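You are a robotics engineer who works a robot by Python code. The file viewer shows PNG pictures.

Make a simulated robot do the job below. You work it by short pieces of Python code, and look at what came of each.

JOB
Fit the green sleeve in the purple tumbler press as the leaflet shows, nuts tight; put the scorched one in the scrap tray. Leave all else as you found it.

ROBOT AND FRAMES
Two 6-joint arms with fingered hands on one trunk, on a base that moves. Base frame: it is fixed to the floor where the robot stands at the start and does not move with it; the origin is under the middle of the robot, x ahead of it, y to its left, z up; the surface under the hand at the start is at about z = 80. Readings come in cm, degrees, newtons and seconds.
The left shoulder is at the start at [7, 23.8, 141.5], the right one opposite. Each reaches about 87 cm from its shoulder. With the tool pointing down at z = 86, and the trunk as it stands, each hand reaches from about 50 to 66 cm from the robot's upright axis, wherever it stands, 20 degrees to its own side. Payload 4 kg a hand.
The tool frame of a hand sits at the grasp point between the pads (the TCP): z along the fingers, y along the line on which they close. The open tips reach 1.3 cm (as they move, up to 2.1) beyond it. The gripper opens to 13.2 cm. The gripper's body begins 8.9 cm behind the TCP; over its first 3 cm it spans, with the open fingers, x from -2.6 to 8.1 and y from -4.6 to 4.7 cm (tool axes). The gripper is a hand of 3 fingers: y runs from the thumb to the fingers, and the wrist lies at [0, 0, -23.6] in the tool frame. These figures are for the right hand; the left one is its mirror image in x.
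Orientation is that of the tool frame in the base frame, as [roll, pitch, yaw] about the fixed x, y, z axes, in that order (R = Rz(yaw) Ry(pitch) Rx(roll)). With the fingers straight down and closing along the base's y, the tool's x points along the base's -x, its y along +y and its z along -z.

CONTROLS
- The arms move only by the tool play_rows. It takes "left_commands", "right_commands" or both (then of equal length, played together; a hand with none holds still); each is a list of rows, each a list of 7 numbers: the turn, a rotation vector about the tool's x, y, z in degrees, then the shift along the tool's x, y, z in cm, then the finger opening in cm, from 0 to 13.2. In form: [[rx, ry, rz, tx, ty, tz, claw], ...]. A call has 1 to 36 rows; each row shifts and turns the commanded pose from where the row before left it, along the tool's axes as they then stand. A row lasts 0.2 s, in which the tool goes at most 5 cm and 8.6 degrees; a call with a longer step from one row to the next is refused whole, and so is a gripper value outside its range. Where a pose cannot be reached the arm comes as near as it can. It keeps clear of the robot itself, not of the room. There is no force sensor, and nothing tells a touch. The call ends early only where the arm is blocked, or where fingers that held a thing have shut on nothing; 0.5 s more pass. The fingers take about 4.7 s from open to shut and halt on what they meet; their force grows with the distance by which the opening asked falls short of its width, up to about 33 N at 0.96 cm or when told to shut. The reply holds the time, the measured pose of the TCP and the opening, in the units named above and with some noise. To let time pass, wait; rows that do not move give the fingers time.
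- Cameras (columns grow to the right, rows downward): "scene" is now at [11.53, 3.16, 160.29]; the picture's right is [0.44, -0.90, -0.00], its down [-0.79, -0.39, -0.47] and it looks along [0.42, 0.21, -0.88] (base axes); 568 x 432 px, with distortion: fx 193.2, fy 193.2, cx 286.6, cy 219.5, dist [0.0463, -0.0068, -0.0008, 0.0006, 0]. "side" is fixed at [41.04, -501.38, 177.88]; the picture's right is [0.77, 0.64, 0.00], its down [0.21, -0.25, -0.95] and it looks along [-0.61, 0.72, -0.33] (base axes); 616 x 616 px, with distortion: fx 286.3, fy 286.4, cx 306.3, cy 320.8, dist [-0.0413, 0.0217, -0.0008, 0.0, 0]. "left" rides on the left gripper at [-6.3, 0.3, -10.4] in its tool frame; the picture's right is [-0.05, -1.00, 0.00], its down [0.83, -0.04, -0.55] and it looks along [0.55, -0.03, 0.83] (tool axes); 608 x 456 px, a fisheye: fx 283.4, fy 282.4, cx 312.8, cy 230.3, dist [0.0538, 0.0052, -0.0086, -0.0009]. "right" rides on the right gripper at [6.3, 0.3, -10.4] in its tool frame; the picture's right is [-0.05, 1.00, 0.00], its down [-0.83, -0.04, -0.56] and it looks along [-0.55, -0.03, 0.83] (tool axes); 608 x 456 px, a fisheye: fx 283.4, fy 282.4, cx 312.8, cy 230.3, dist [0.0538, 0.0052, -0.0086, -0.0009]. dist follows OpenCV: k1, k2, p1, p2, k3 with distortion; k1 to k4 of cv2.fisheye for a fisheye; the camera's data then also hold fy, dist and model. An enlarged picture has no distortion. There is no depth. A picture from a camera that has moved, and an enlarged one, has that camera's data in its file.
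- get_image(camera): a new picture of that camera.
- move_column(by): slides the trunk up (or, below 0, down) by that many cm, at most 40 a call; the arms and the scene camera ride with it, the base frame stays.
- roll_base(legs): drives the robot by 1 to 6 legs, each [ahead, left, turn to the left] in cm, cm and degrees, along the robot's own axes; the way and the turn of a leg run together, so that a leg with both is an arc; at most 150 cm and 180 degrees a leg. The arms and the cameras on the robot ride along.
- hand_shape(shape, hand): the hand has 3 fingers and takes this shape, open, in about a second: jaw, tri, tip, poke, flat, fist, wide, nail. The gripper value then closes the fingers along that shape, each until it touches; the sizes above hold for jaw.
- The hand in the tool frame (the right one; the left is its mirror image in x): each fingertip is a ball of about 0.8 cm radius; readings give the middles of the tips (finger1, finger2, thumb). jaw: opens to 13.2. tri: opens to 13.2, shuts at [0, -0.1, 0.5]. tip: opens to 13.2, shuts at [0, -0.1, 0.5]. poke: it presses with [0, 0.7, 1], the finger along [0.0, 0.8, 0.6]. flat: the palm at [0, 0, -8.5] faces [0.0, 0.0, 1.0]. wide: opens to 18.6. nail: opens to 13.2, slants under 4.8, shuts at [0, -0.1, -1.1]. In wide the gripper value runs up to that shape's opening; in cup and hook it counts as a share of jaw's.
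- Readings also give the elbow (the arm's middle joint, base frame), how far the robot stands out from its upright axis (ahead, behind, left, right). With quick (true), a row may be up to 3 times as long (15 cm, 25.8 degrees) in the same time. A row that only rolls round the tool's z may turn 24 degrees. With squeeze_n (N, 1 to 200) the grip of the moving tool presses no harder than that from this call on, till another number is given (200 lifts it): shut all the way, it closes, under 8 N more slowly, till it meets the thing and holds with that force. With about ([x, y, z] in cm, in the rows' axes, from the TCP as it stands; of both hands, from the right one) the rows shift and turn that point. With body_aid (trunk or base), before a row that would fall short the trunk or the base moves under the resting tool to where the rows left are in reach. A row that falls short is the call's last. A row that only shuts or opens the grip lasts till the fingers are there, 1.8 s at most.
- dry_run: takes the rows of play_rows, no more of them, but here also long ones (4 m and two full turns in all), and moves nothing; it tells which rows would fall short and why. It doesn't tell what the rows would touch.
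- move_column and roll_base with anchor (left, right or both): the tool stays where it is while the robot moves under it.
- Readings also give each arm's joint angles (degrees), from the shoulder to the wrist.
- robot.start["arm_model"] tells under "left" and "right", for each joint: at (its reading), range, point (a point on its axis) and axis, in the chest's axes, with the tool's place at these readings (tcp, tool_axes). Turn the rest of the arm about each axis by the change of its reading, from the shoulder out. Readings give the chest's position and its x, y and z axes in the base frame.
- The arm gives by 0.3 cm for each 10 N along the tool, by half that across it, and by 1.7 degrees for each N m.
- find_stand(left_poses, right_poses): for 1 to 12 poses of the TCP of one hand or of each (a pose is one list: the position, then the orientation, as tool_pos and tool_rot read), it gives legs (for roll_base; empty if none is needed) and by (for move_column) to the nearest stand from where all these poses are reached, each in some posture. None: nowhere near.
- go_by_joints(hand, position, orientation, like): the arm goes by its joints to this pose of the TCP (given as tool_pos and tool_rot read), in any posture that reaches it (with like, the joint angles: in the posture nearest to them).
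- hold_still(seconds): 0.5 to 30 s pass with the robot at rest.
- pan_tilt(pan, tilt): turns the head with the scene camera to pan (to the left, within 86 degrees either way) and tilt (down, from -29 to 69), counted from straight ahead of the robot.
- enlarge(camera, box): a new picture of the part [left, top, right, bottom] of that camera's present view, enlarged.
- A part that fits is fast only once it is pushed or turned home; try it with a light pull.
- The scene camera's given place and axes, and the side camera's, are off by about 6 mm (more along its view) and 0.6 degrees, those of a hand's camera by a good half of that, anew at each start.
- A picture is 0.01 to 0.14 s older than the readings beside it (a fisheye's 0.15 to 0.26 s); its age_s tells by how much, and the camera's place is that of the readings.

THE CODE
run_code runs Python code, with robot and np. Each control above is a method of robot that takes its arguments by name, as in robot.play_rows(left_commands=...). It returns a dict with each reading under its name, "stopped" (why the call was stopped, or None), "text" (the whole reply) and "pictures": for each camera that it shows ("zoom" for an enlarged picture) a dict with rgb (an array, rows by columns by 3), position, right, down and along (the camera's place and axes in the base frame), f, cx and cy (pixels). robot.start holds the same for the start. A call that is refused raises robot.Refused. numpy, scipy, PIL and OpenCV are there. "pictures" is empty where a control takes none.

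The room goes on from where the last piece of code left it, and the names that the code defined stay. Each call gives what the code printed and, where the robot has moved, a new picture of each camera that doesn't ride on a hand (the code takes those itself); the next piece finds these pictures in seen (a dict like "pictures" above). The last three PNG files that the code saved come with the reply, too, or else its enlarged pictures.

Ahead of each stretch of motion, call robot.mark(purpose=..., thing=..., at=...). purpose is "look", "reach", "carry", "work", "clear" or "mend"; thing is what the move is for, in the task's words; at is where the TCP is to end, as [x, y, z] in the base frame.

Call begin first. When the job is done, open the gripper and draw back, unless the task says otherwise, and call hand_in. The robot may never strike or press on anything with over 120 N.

Request:
begin()

```text
The code runs in /workdir/runs/start0.
t: 0.0
left_tool_pos: [51.31, 37.19, 97.07]
left_tool_rot: [-179.9, -0.1, -180.0]
left_opening: 13.18
left_shape: jaw
left_fingertips: [[-1.19, 7.31, 0.5], [1.2, 7.38, 0.49], [-0.05, -7.47, 0.43]]
left_joint angles: [19.8, 21.2, 0.0, 86.7, 20.8, -106.6, 88.8]
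left_elbow: [19.64, 35.26, 114.38]
right_tool_pos: [63.96, -1.37, 98.52]
right_tool_rot: [-179.9, -0.1, 180.0]
right_opening: 13.19
right_shape: jaw
right_fingertips: [[1.15, 7.38, 0.43], [-1.18, 7.43, 0.41], [-0.03, -7.53, 0.35]]
right_joint angles: [60.1, -20.9, 0.0, 21.2, -10.4, -83.0, -70.4]
right_elbow: [34.31, -12.42, 128.94]
trunk travel left (down, up): [-86.1, 7.9]
robot x, y, heading: [-0.18, 0.07, -0.1]
stands out: [68.5, 23.5, 45.5, 30.7]
chest position: [0.43, 0.14, 141.32]
chest axes: [[1.0, 0.0, -0.0031], [0.0, 1.0, -0.0011], [0.0031, 0.0011, 1.0]]
head pan, tilt: [26.3, 61.9]
at 0 s; pictures: scene, side
```

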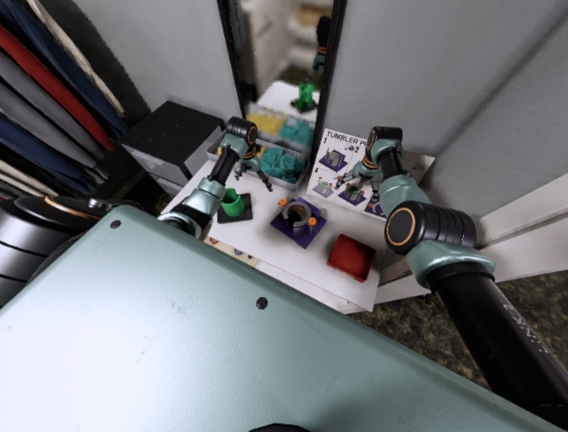

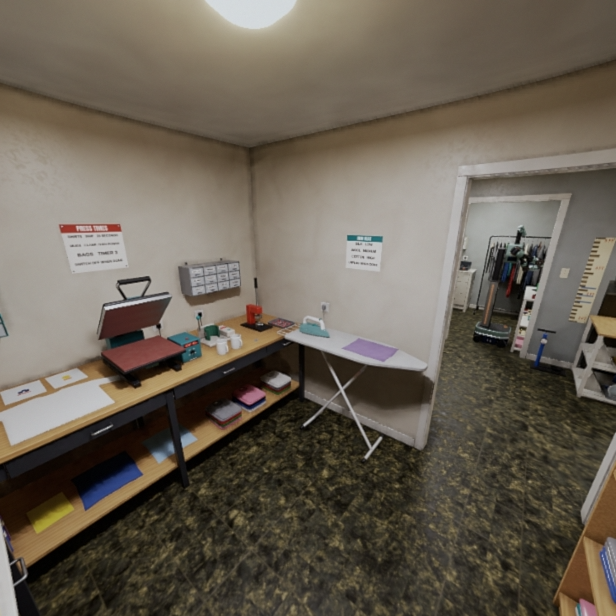

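```python
from PIL import Image
def save(p,name,scale=1):
    im=Image.fromarray(p['rgb'])
    if scale!=1: im=im.resize((int(im.width*scale),int(im.height*scale)),Image.LANCZOS)
    im.save(name)
z1=robot.enlarge(camera='scene',box=[300,120,440,230])
print(z1['text'])
save(z1['pictures']['zoom'],'z1.png')
z2=robot.enlarge(camera='scene',box=[255,185,345,255])
save(z2['pictures']['zoom'],'z2.png')
r=robot.get_image(camera='right')
print(r['text'])
save(r['pictures']['right'],'r.png',1.5)
print({k:v for k,v in z2['pictures']['zoom'].items() if k!='rgb'})
print({k:v for k,v in r['pictures']['right'].items() if k!='rgb'})
print(robot.start['arm_model'])
```

```text
3.99 times; it has an f, cx and cy of its own
taken
{'position': array([ 11.53,   3.16, 160.29]), 'right': array([ 4.426e-01, -8.967e-01, -4.000e-04]), 'down': array([-0.7924, -0.3909, -0.4683]), 'along': array([ 0.4198,  0.2076, -0.8836]), 'f': 1199.7, 'cx': 201.6, 'cy': 213.8, 'age_s': 0.031}
{'position': array([ 57.45,  -1.01, 109.03]), 'right': array([ 0.053 ,  0.9986, -0.0013]), 'down': array([ 0.8325, -0.0435,  0.5525]), 'along': array([ 0.5516, -0.0303, -0.8336]), 'f': 283.4, 'cx': 312.8, 'cy': 230.3, 'fy': 282.4, 'dist': array([ 0.0538,  0.0052, -0.0086, -0.0009]), 'model': 'fisheye', 'age_s': 0.19}
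{'left': {'at': [19.8, 21.16, 0.0, 86.7, 20.77, -106.61, 88.75], 'range': [[-66.0, 170.0], [-23.0, 147.0], [0.0, 0.0], [2.0, 144.0], [-164.0, 164.0], [-115.0, 115.0], [-172.0, 172.0]], 'point': [[6.55, 16.63, 0.08], [6.55, 23.61, 0.09], [9.62, 27.09, -8.33], [19.58, 35.21, -26.97], [30.03, 36.5, -26.71], [50.55, 36.94, -20.47], [50.57, 36.95, -25.97]], 'axis': [[0.0, -1.0, -0.0011], [0.9398, -0.0004, 0.3417], [0.0, 0.0, 0.0], [0.1234, -0.9322, -0.3403], [-0.9566, -0.0204, -0.2908], [0.0217, -0.9998, -0.001], [-0.0052, -0.0012, 1.0]], 'slides': [False, False, False, False, False, False, False], 'tcp': [50.67, 36.97, -44.1], 'tool_axes': [[-1.0, 0.0001, -0.0052], [0.0001, 1.0, 0.0012], [0.0052, 0.0012, -1.0]]}, 'right': {'at': [60.06, -20.9, 0.0, 21.22, -10.35, -82.97, -70.37], 'range': [[-66.0, 170.0], [-23.0, 147.0], [0.0, 0.0], [2.0, 144.0], [-164.0, 164.0], [-115.0, 115.0], [-172.0, 172.0]], 'point': [[6.55, -16.94, 0.05], [6.55, -23.92, 0.04], [14.35, -20.49, -4.42], [34.04, -12.48, -12.21], [42.98, -8.73, -16.32], [63.05, -1.59, -18.85], [63.07, -1.58, -24.35]], 'axis': [[0.0, -1.0, -0.0011], [-0.4963, 0.001, -0.8681], [0.0, 0.0, 0.0], [0.3097, -0.934, -0.1781], [0.9357, 0.3327, -0.1176], [0.335, -0.9422, 0.0004], [0.0047, 0.0012, -1.0]], 'slides': [False, False, False, False, False, False, False], 'tcp': [63.16, -1.56, -42.48], 'tool_axes': [[-1.0, 0.001, -0.0047], [0.0009, 1.0, 0.0012], [0.0047, 0.0012, -1.0]]}}
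at 0 s; pictures: z1.png, z2.png, r.png
```

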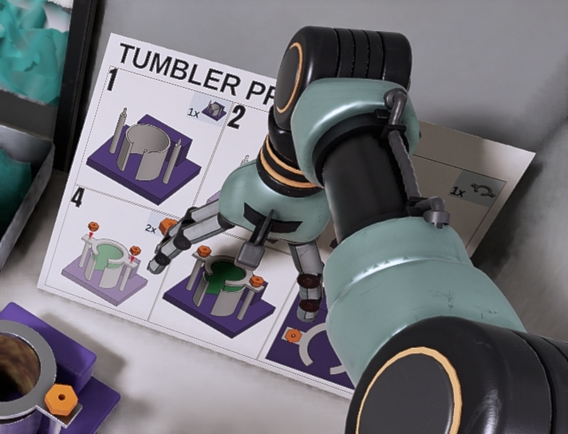

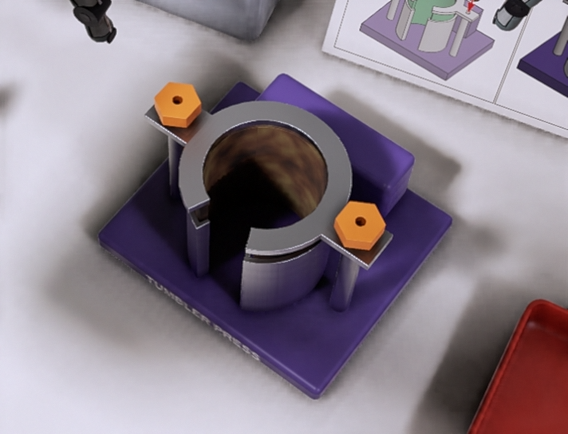

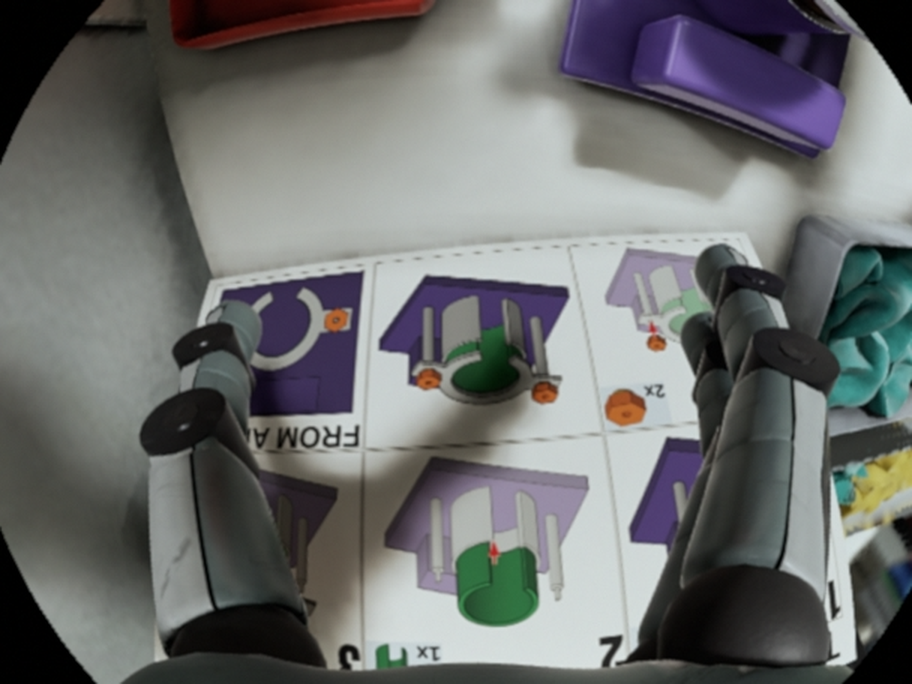

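```python
l=robot.get_image(camera='left')
save(l['pictures']['left'],'l.png',1.5)
z3=robot.enlarge(camera='scene',box=[200,170,280,230])
save(z3['pictures']['zoom'],'z3.png',1.5)
z4=robot.enlarge(camera='right',box=[100,140,560,456])
Image.fromarray(z4['pictures']['zoom']['rgb']).rotate(180).resize((1216,912),Image.LANCZOS).save('z4.png')
print({k:v for k,v in l['pictures']['left'].items() if k!='rgb'})
```

```text
{'position': array([ 57.58,  37.67, 107.13]), 'right': array([ 0.0522, -0.9987,  0.0021]), 'down': array([-0.8289, -0.0421,  0.5578]), 'along': array([-0.557 , -0.0309, -0.83  ]), 'f': 283.4, 'cx': 312.8, 'cy': 230.3, 'fy': 282.4, 'dist': array([ 0.0538,  0.0052, -0.0086, -0.0009]), 'model': 'fisheye', 'age_s': 0.192}
at 0 s; pictures: l.png, z3.png, z4.png
```

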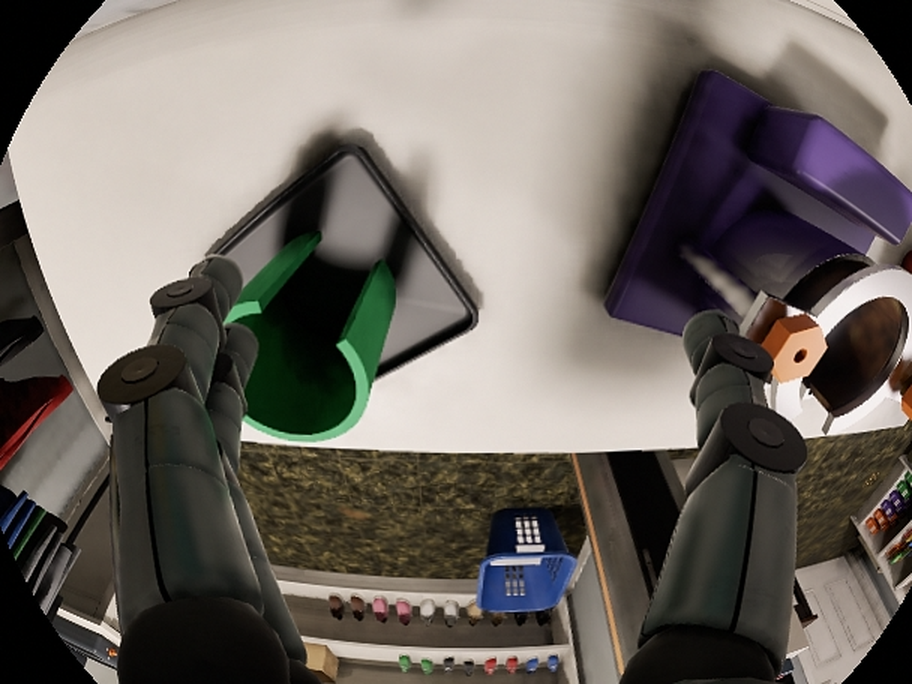

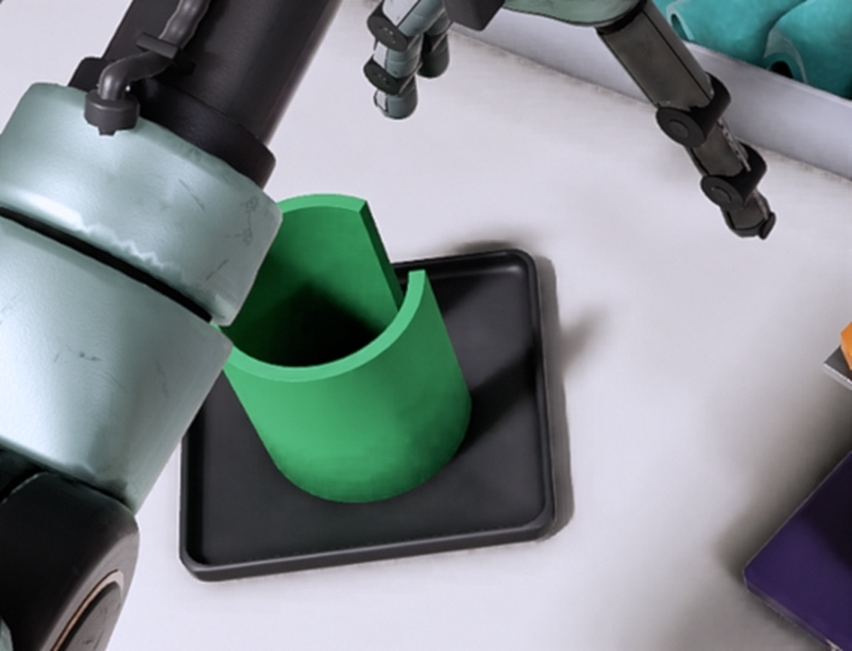

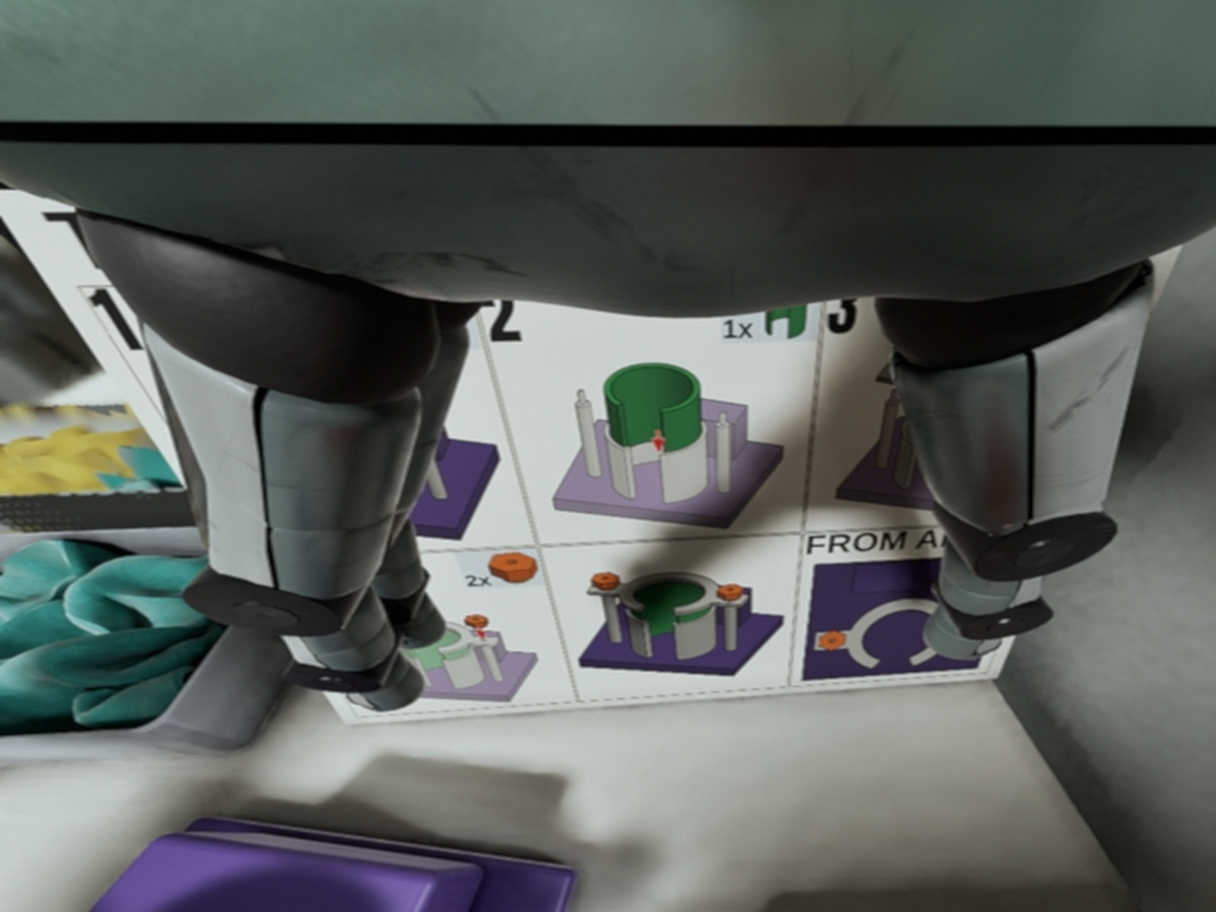

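```python
def zoom(cam,box,name=None,scale=1.5,rot=0):
    z=robot.enlarge(camera=cam,box=box)['pictures']['zoom']
    if name:
        im=Image.fromarray(z['rgb'])
        if rot: im=im.rotate(rot)
        im.resize((int(im.width*scale),int(im.height*scale)),Image.LANCZOS).save(name)
    return z
zoom('right',[245,290,405,430],'a.png',rot=180)
zoom('right',[245,170,395,290],'b.png',rot=180)
zoom('scene',[310,135,370,200],'c.png',2)
```

```text
at 0 s; pictures: a.png, b.png, c.png
```

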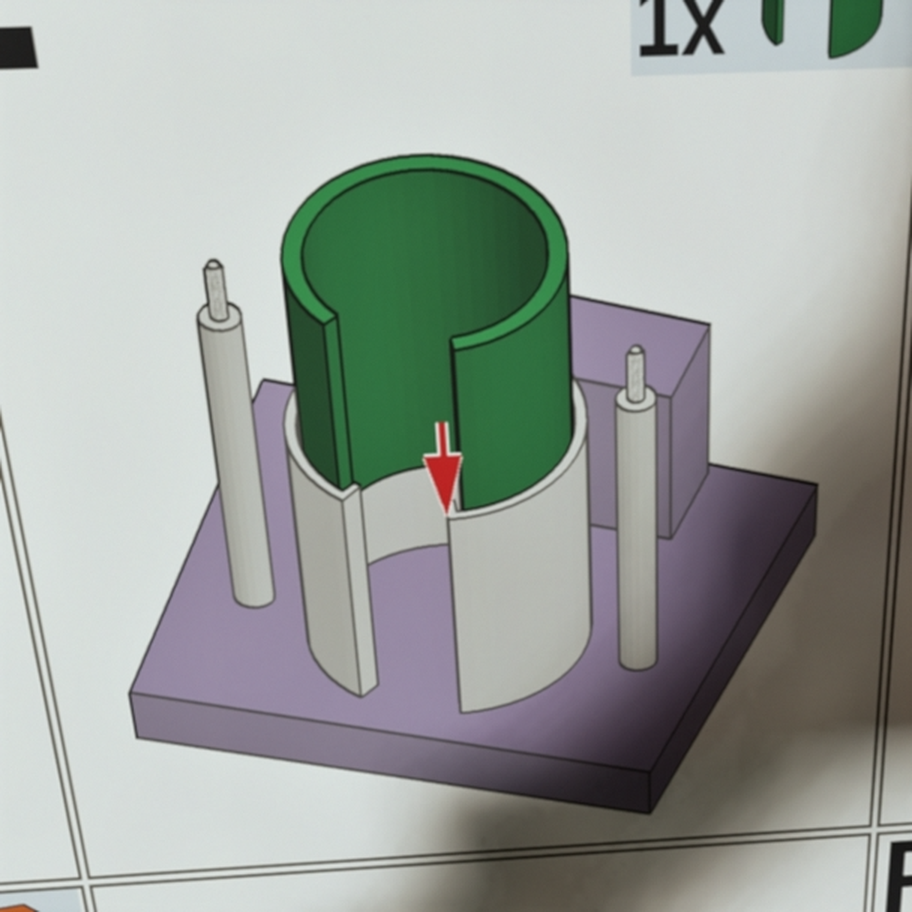

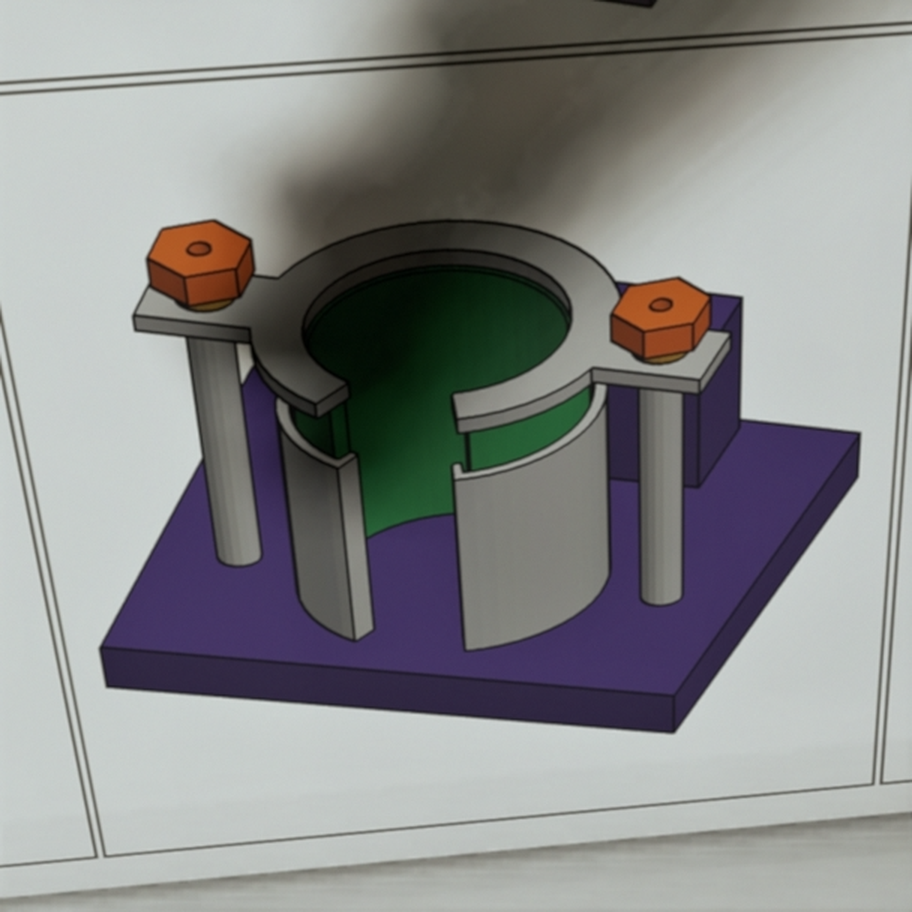

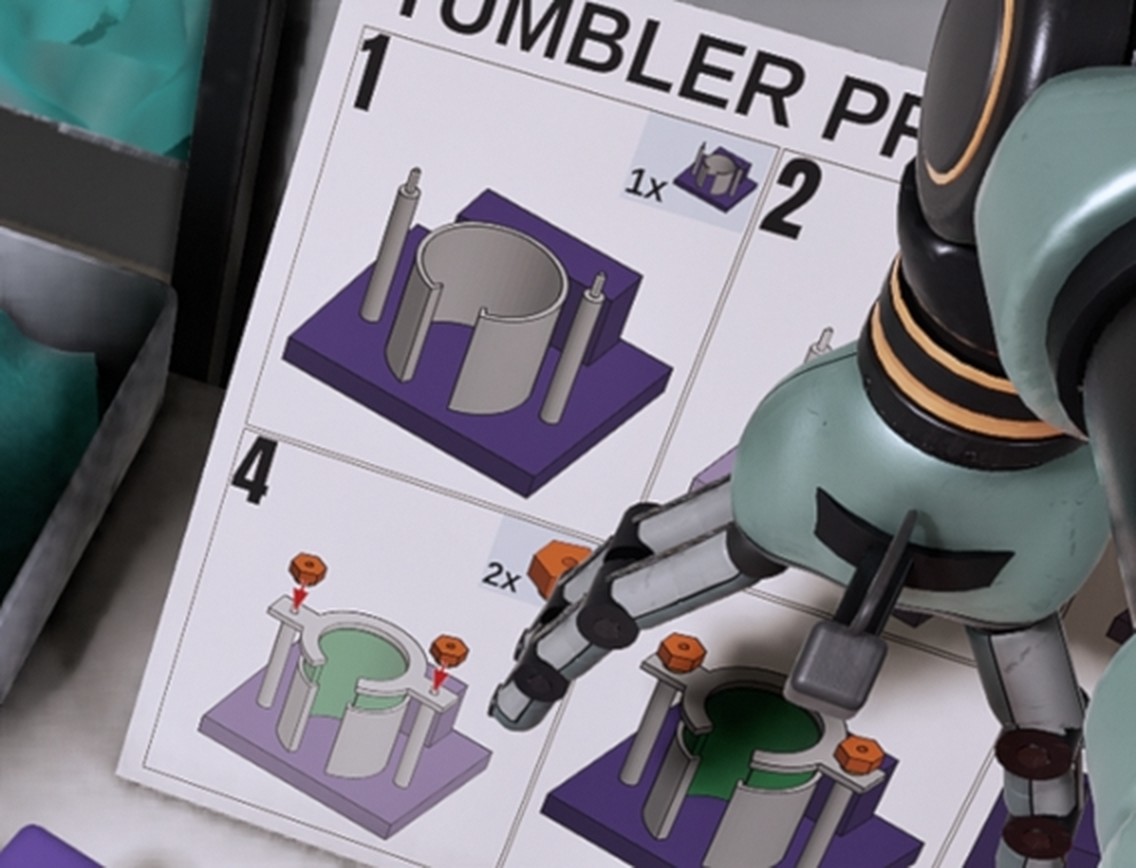

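```python
S1=zoom('scene',[268,192,330,250],'a.png',2)
L1=zoom('left',[440,150,608,320],'b.png',2)
L2=zoom('left',[390,30,608,300],'c.png',2)
for p in (S1,L1,L2): print(p['rgb'].shape,{k:v for k,v in p.items() if k!='rgb'})
```

```text
(434, 568, 3) {'position': array([ 11.53,   3.16, 160.29]), 'right': array([ 4.426e-01, -8.967e-01, -4.000e-04]), 'down': array([-0.7924, -0.3909, -0.4683]), 'along': array([ 0.4198,  0.2076, -0.8836]), 'f': 1447.0, 'cx': 191.5, 'cy': 205.6, 'age_s': 0.031}
(608, 608, 3) {'position': array([ 57.58,  37.67, 107.13]), 'right': array([ 0.0522, -0.9987,  0.0021]), 'down': array([-0.8289, -0.0421,  0.5578]), 'along': array([-0.557 , -0.0309, -0.83  ]), 'f': 535.2, 'cx': -254.8, 'cy': 288.9, 'age_s': 0.192}
(608, 608, 3) {'position': array([ 57.58,  37.67, 107.13]), 'right': array([ 0.0522, -0.9987,  0.0021]), 'down': array([-0.8289, -0.0421,  0.5578]), 'along': array([-0.557 , -0.0309, -0.83  ]), 'f': 241.4, 'cx': 90.2, 'cy': 517.4, 'age_s': 0.192}
at 0 s; pictures: a.png, b.png, c.png
```

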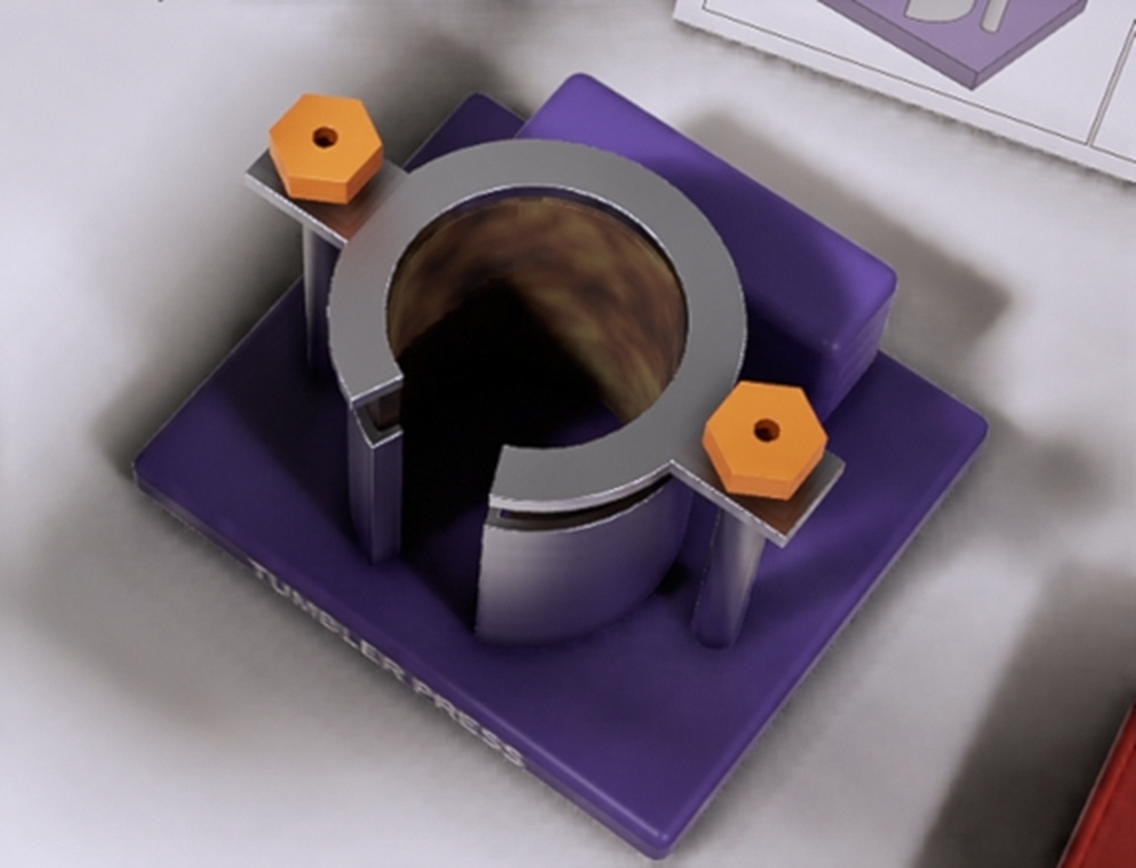

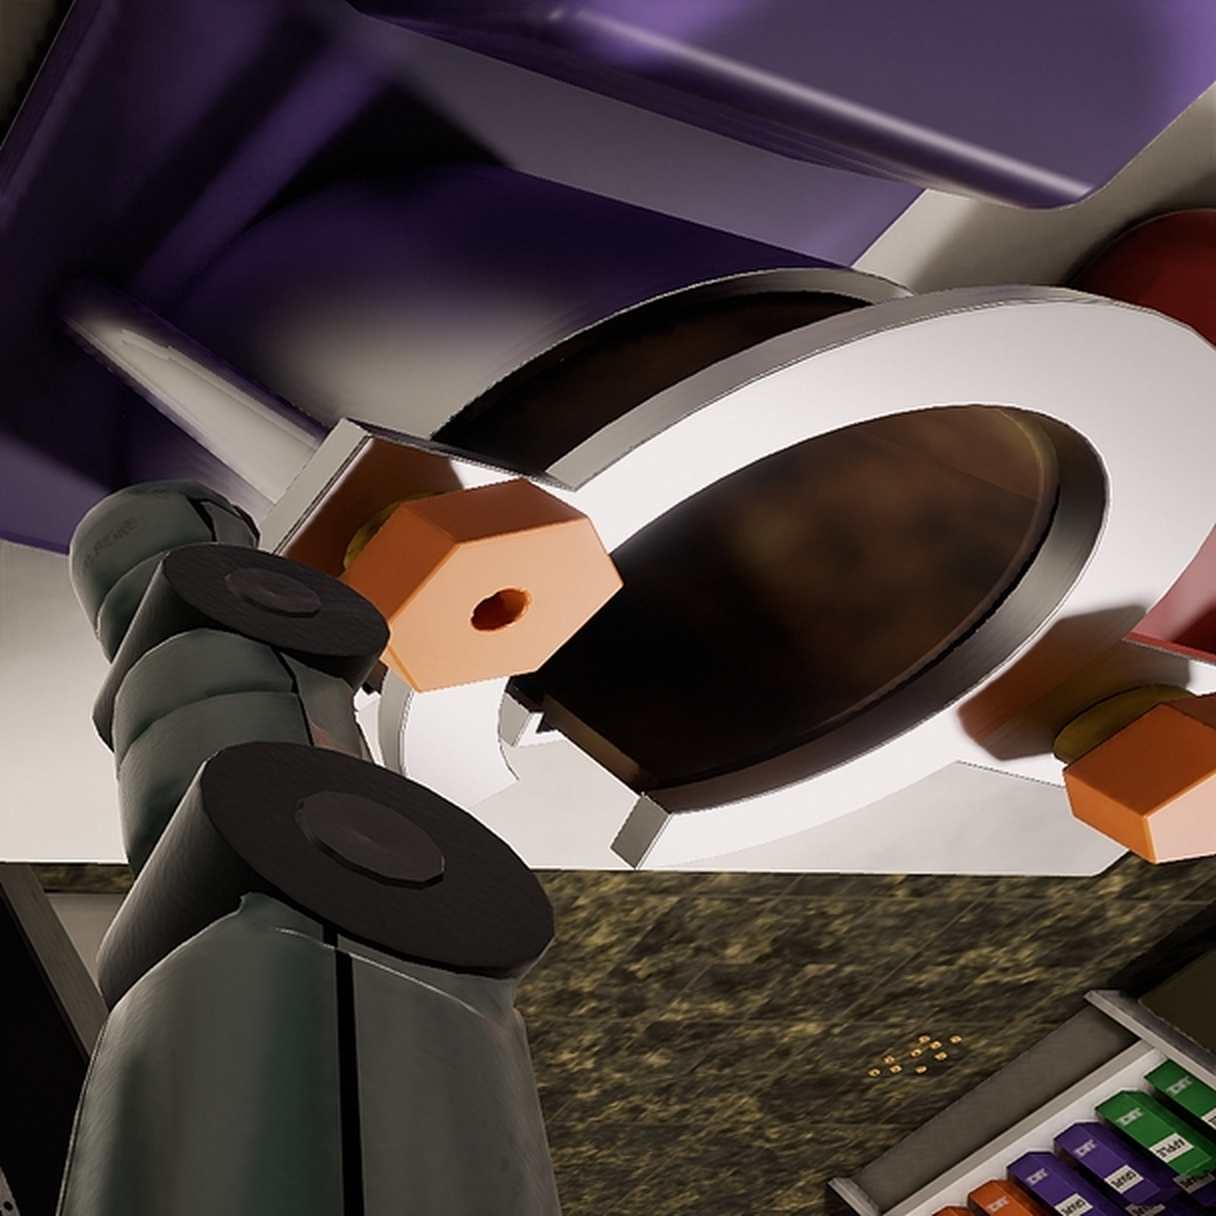

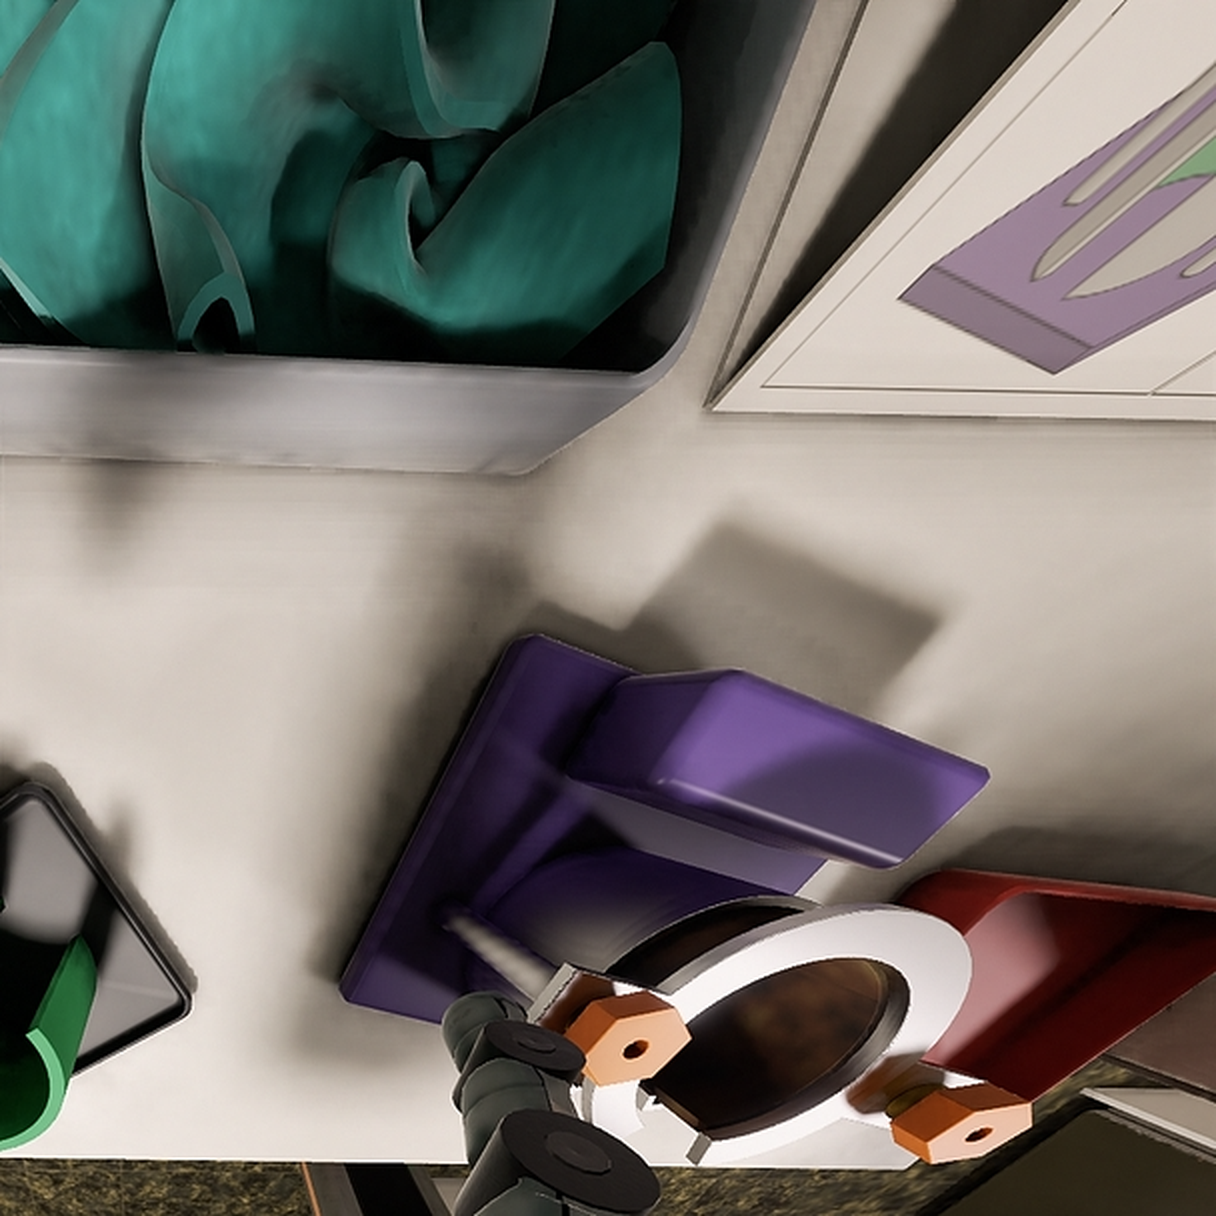

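```python
import cv2
from scipy.spatial.transform import Rotation as Rot
from scipy.optimize import least_squares
np.set_printoptions(precision=2,suppress=True)
def camR(p):
    M=np.array([p['right'],p['down'],p['along']]).T
    u,s,vt=np.linalg.svd(M); return u@vt
def ray(p,uv,s=1):
    u=(uv[0]+.5)/s-.5; v=(uv[1]+.5)/s-.5
    K=np.array([[p['f'],0,p['cx']],[0,p.get('fy',p['f']),p['cy']],[0,0,1.]])
    pt=np.array([[[u,v]]],float)
    if p.get('model')=='fisheye': x=cv2.fisheye.undistortPoints(pt,K,np.array(p['dist'],float))[0,0]
    elif 'dist' in p: x=cv2.undistortPoints(pt,K,np.array(p['dist'],float))[0,0]
    else: x=[(u-p['cx'])/p['f'],(v-p['cy'])/p['f']]
    d=camR(p)@np.array([x[0],x[1],1.]); return np.array(p['position'],float),d/np.linalg.norm(d)
def proj(p,X,s=1):
    X=np.atleast_2d(np.array(X,float)); c=(X-p['position'])@camR(p)
    K=np.array([[p['f'],0,p['cx']],[0,p.get('fy',p['f']),p['cy']],[0,0,1.]])
    if p.get('model')=='fisheye': uv=cv2.fisheye.projectPoints(c[None],np.zeros(3),np.zeros(3),K,np.array(p['dist'],float))[0][0]
    elif 'dist' in p: uv=cv2.projectPoints(c,np.zeros(3),np.zeros(3),K,np.array(p['dist'],float))[0][:,0]
    else: uv=c[:,:2]/c[:,2:]*p['f']+[p['cx'],p['cy']]
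    return (uv+.5)*s-.5
def tri(*rays):
    A=np.zeros((3,3));b=np.zeros(3)
    for o,d in rays:
        M=np.eye(3)-np.outer(d,d);A+=M;b+=M@o
    X=np.linalg.solve(A,b)
    return X,[round(float(np.linalg.norm(np.cross(X-o,d))),2) for o,d in rays]
def onz(p,uv,z,s=1):
    o,d=ray(p,uv,s); return o+d*(z-o[2])/d[2]
print('A',tri(ray(S1,(324,137),2),ray(L1,(500,609),2)))
print('A',tri(ray(S1,(324,137),2),ray(L2,(635,1048),2)))
print('B',tri(ray(S1,(766,431),2),ray(L2,(978,1134),2)))
print('ring end in',tri(ray(S1,(505,446),2),ray(L1,(669,815),2)))
print('ring end out',tri(ray(S1,(491,495),2),ray(L1,(637,868),2)))
print('rtab fi',tri(ray(S1,(672,461),2),ray(L1,(958,762),2)))
print('ltab bi',tri(ray(S1,(408,173),2),ray(L1,(577,490),2)))
print('base FL',tri(ray(S1,(133,468),2),ray(L2,(350,1002),2)))
print('base BL',tri(ray(S1,(476,90),2),ray(L2,(532,634),2)))
print('box BL',tri(ray(S1,(578,70),2),ray(L2,(738,669),2)))
print('box BR',tri(ray(S1,(899,275),2),ray(L2,(992,770),2)))
print('leaflet corner',tri(ray(S1,(675,20),2),ray(L2,(711,410),2)))
for a,b in zip([(305,94),(360,98),(382,143),(347,183),(289,179),(269,133)],[(456,543),(587,518),(623,584),(535,670),(420,692),(385,622)]):
    print(tri(ray(S1,a,2),ray(L1,b,2)))
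S0=zoom('scene',[150,130,440,320],'a.png',2)
R1=zoom('right',[330,0,608,200],'b.png',2)
R2=zoom('right',[60,0,400,200],'c.png',2)
```

```text
A (array([49.53, 23.46, 95.08]), [0.27, 0.27])
A (array([49.55, 23.48, 95.04]), [0.27, 0.27])
B (array([46.6 ,  9.41, 95.05]), [0.27, 0.27])
ring end in (array([44.05, 15.5 , 93.29]), [0.22, 0.22])
ring end out (array([42.62, 15.19, 93.29]), [0.25, 0.25])
rtab fi (array([45.6 , 11.41, 93.33]), [0.26, 0.26])
ltab bi (array([50.53, 21.44, 93.31]), [0.26, 0.26])
base FL (array([43.66, 27.14, 82.39]), [0.31, 0.31])
base BL (array([60.68, 23.94, 82.32]), [0.2, 0.2])
box BL (array([59.4 , 20.03, 87.74]), [0.27, 0.27])
box BR (array([57.13,  8.69, 87.47]), [0.26, 0.26])
leaflet corner (array([67.12, 19.61, 80.85]), [0.19, 0.19])
(array([50.54, 24.59, 95.03]), [0.23, 0.23])
(array([51.05, 23.18, 95.11]), [0.23, 0.23])
(array([50.04, 22.01, 95.08]), [0.24, 0.24])
(array([48.5 , 22.28, 95.05]), [0.25, 0.25])
(array([47.96, 23.7 , 95.01]), [0.28, 0.28])
(array([49.11, 24.84, 94.95]), [0.33, 0.33])
at 0 s; pictures: a.png, b.png, c.png
```

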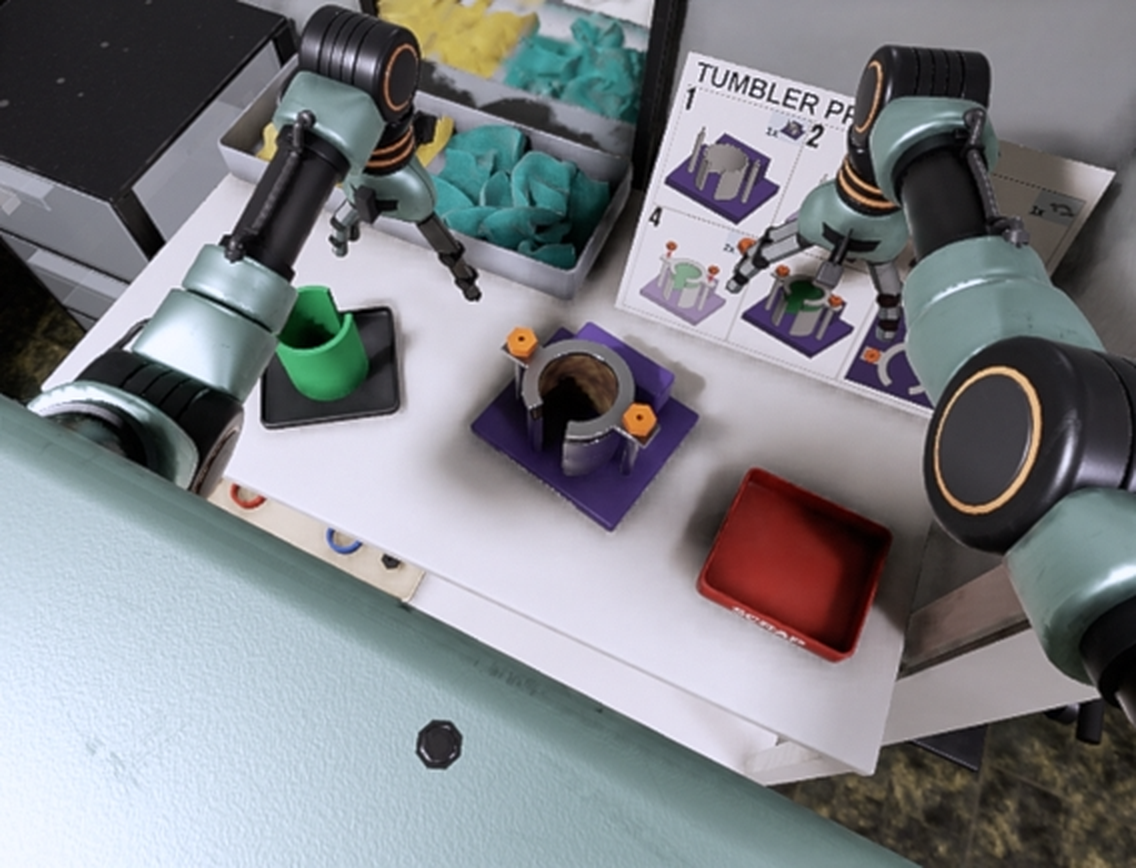

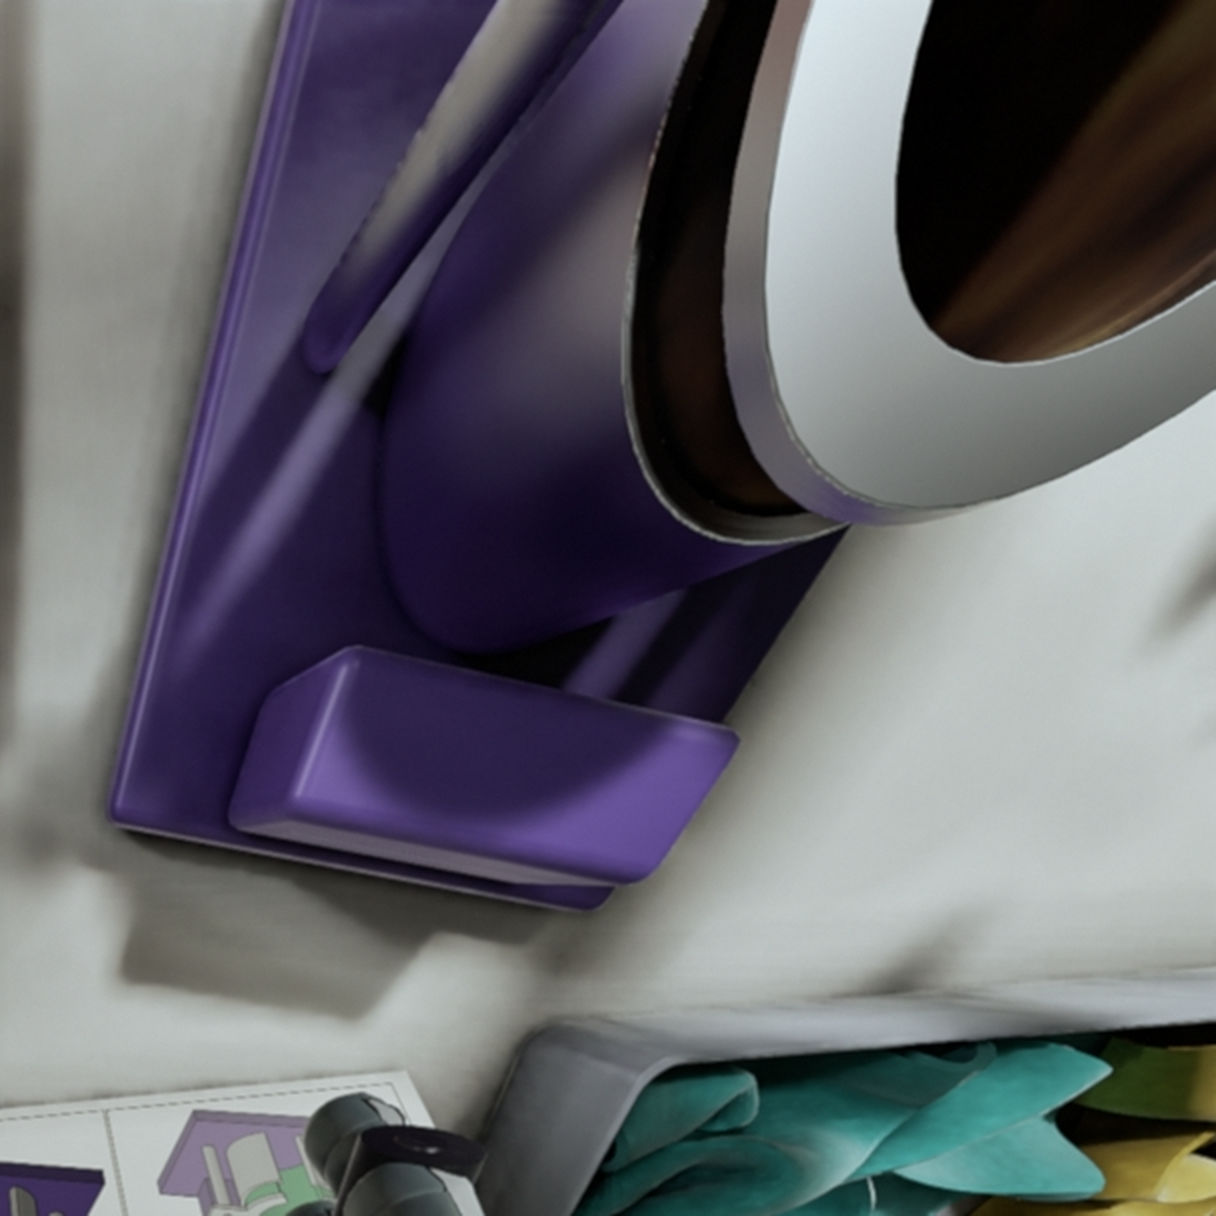

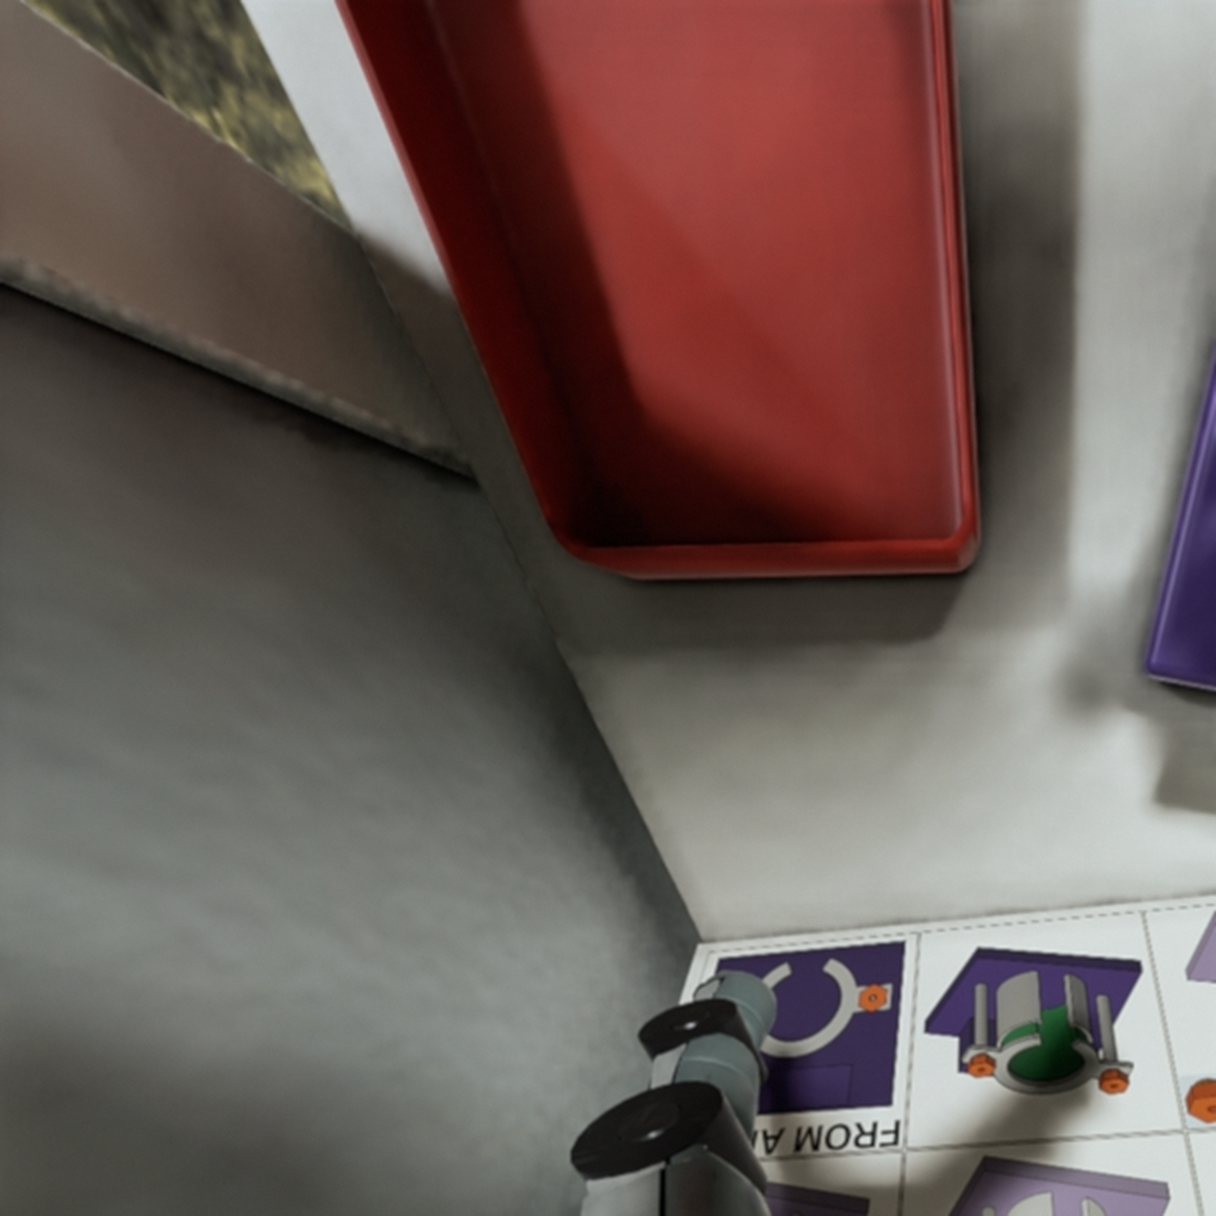

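```python
zt=80.4
for n,uv in dict(tFR=(872,774),tR=(932,520),tF1=(422,570),tF2=(225,478),tL=(230,175),tL2=(45,385),leafL=(615,305),leafR=(932,415),binFR=(572,298),dishFL=(262,427),dishFR=(400,412),dishBR=(393,306)).items():
    print(n,onz(S0,uv,zt,2))
for n,uv in dict(BL=(752,466),BR=(894,535),FR=(848,656),FL=(696,585)).items():
    print('tray',n,onz(S0,uv,84,2))
print('tray BL',tri(ray(S0,(754,468),2),ray(R2,(965,535),2)))
print('tray BR',tri(ray(S0,(892,536),2),ray(R2,(560,535),2)))
print('leafL',tri(ray(S0,(615,305),2),ray(R1,(405,1071),2),ray(L2,(711,410),2)),tri(ray(R1,(405,1071),2),ray(L2,(711,410),2)))
print('wall',onz(R2,(700,943),zt,2),onz(R2,(478,482),zt,2),onz(R2,(352,230),zt,2))
zoom('side',[450,200,570,370],'a.png',1.7)
G1=zoom('left',[130,80,330,310],'b.png',2)
G0=zoom('scene',[208,178,262,228],'c.png',2)
```

```text
tFR [ 29.   -23.12  80.4 ]
tR [ 56.61 -22.42  80.4 ]
tF1 [27.26 24.51 80.4 ]
tF2 [26.61 49.57 80.4 ]
tL [64.14 76.97 80.4 ]
tL2 [26.88 76.14 80.4 ]
leafL [67.57 19.93 80.4 ]
leafR [ 69.54 -19.48  80.4 ]
binFR [66.16 25.25 80.4 ]
dishFL [33.7  49.65 80.4 ]
dishFR [42.45 36.35 80.4 ]
dishBR [55.06 44.95 80.4 ]
tray BL [52.15 -2.51 84.  ]
tray BR [ 51.22 -18.14  84.  ]
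tray FR [ 37.29 -17.21  84.  ]
tray FL [37.32 -1.73 84.  ]
tray BL (array([51.94, -2.91, 84.17]), [0.15, 0.15])
tray BR (array([ 51.07, -18.06,  84.02]), [0.09, 0.09])
leafL (array([67.03, 19.68, 81.03]), [0.13, 0.28, 0.2]) (array([67.02, 19.61, 80.97]), [0.23, 0.23])
wall [ 68.81 -22.72  80.4 ] [ 48.5  -23.07  80.4 ] [ 42.59 -23.34  80.4 ]
at 0 s; pictures: a.png, b.png, c.png
```

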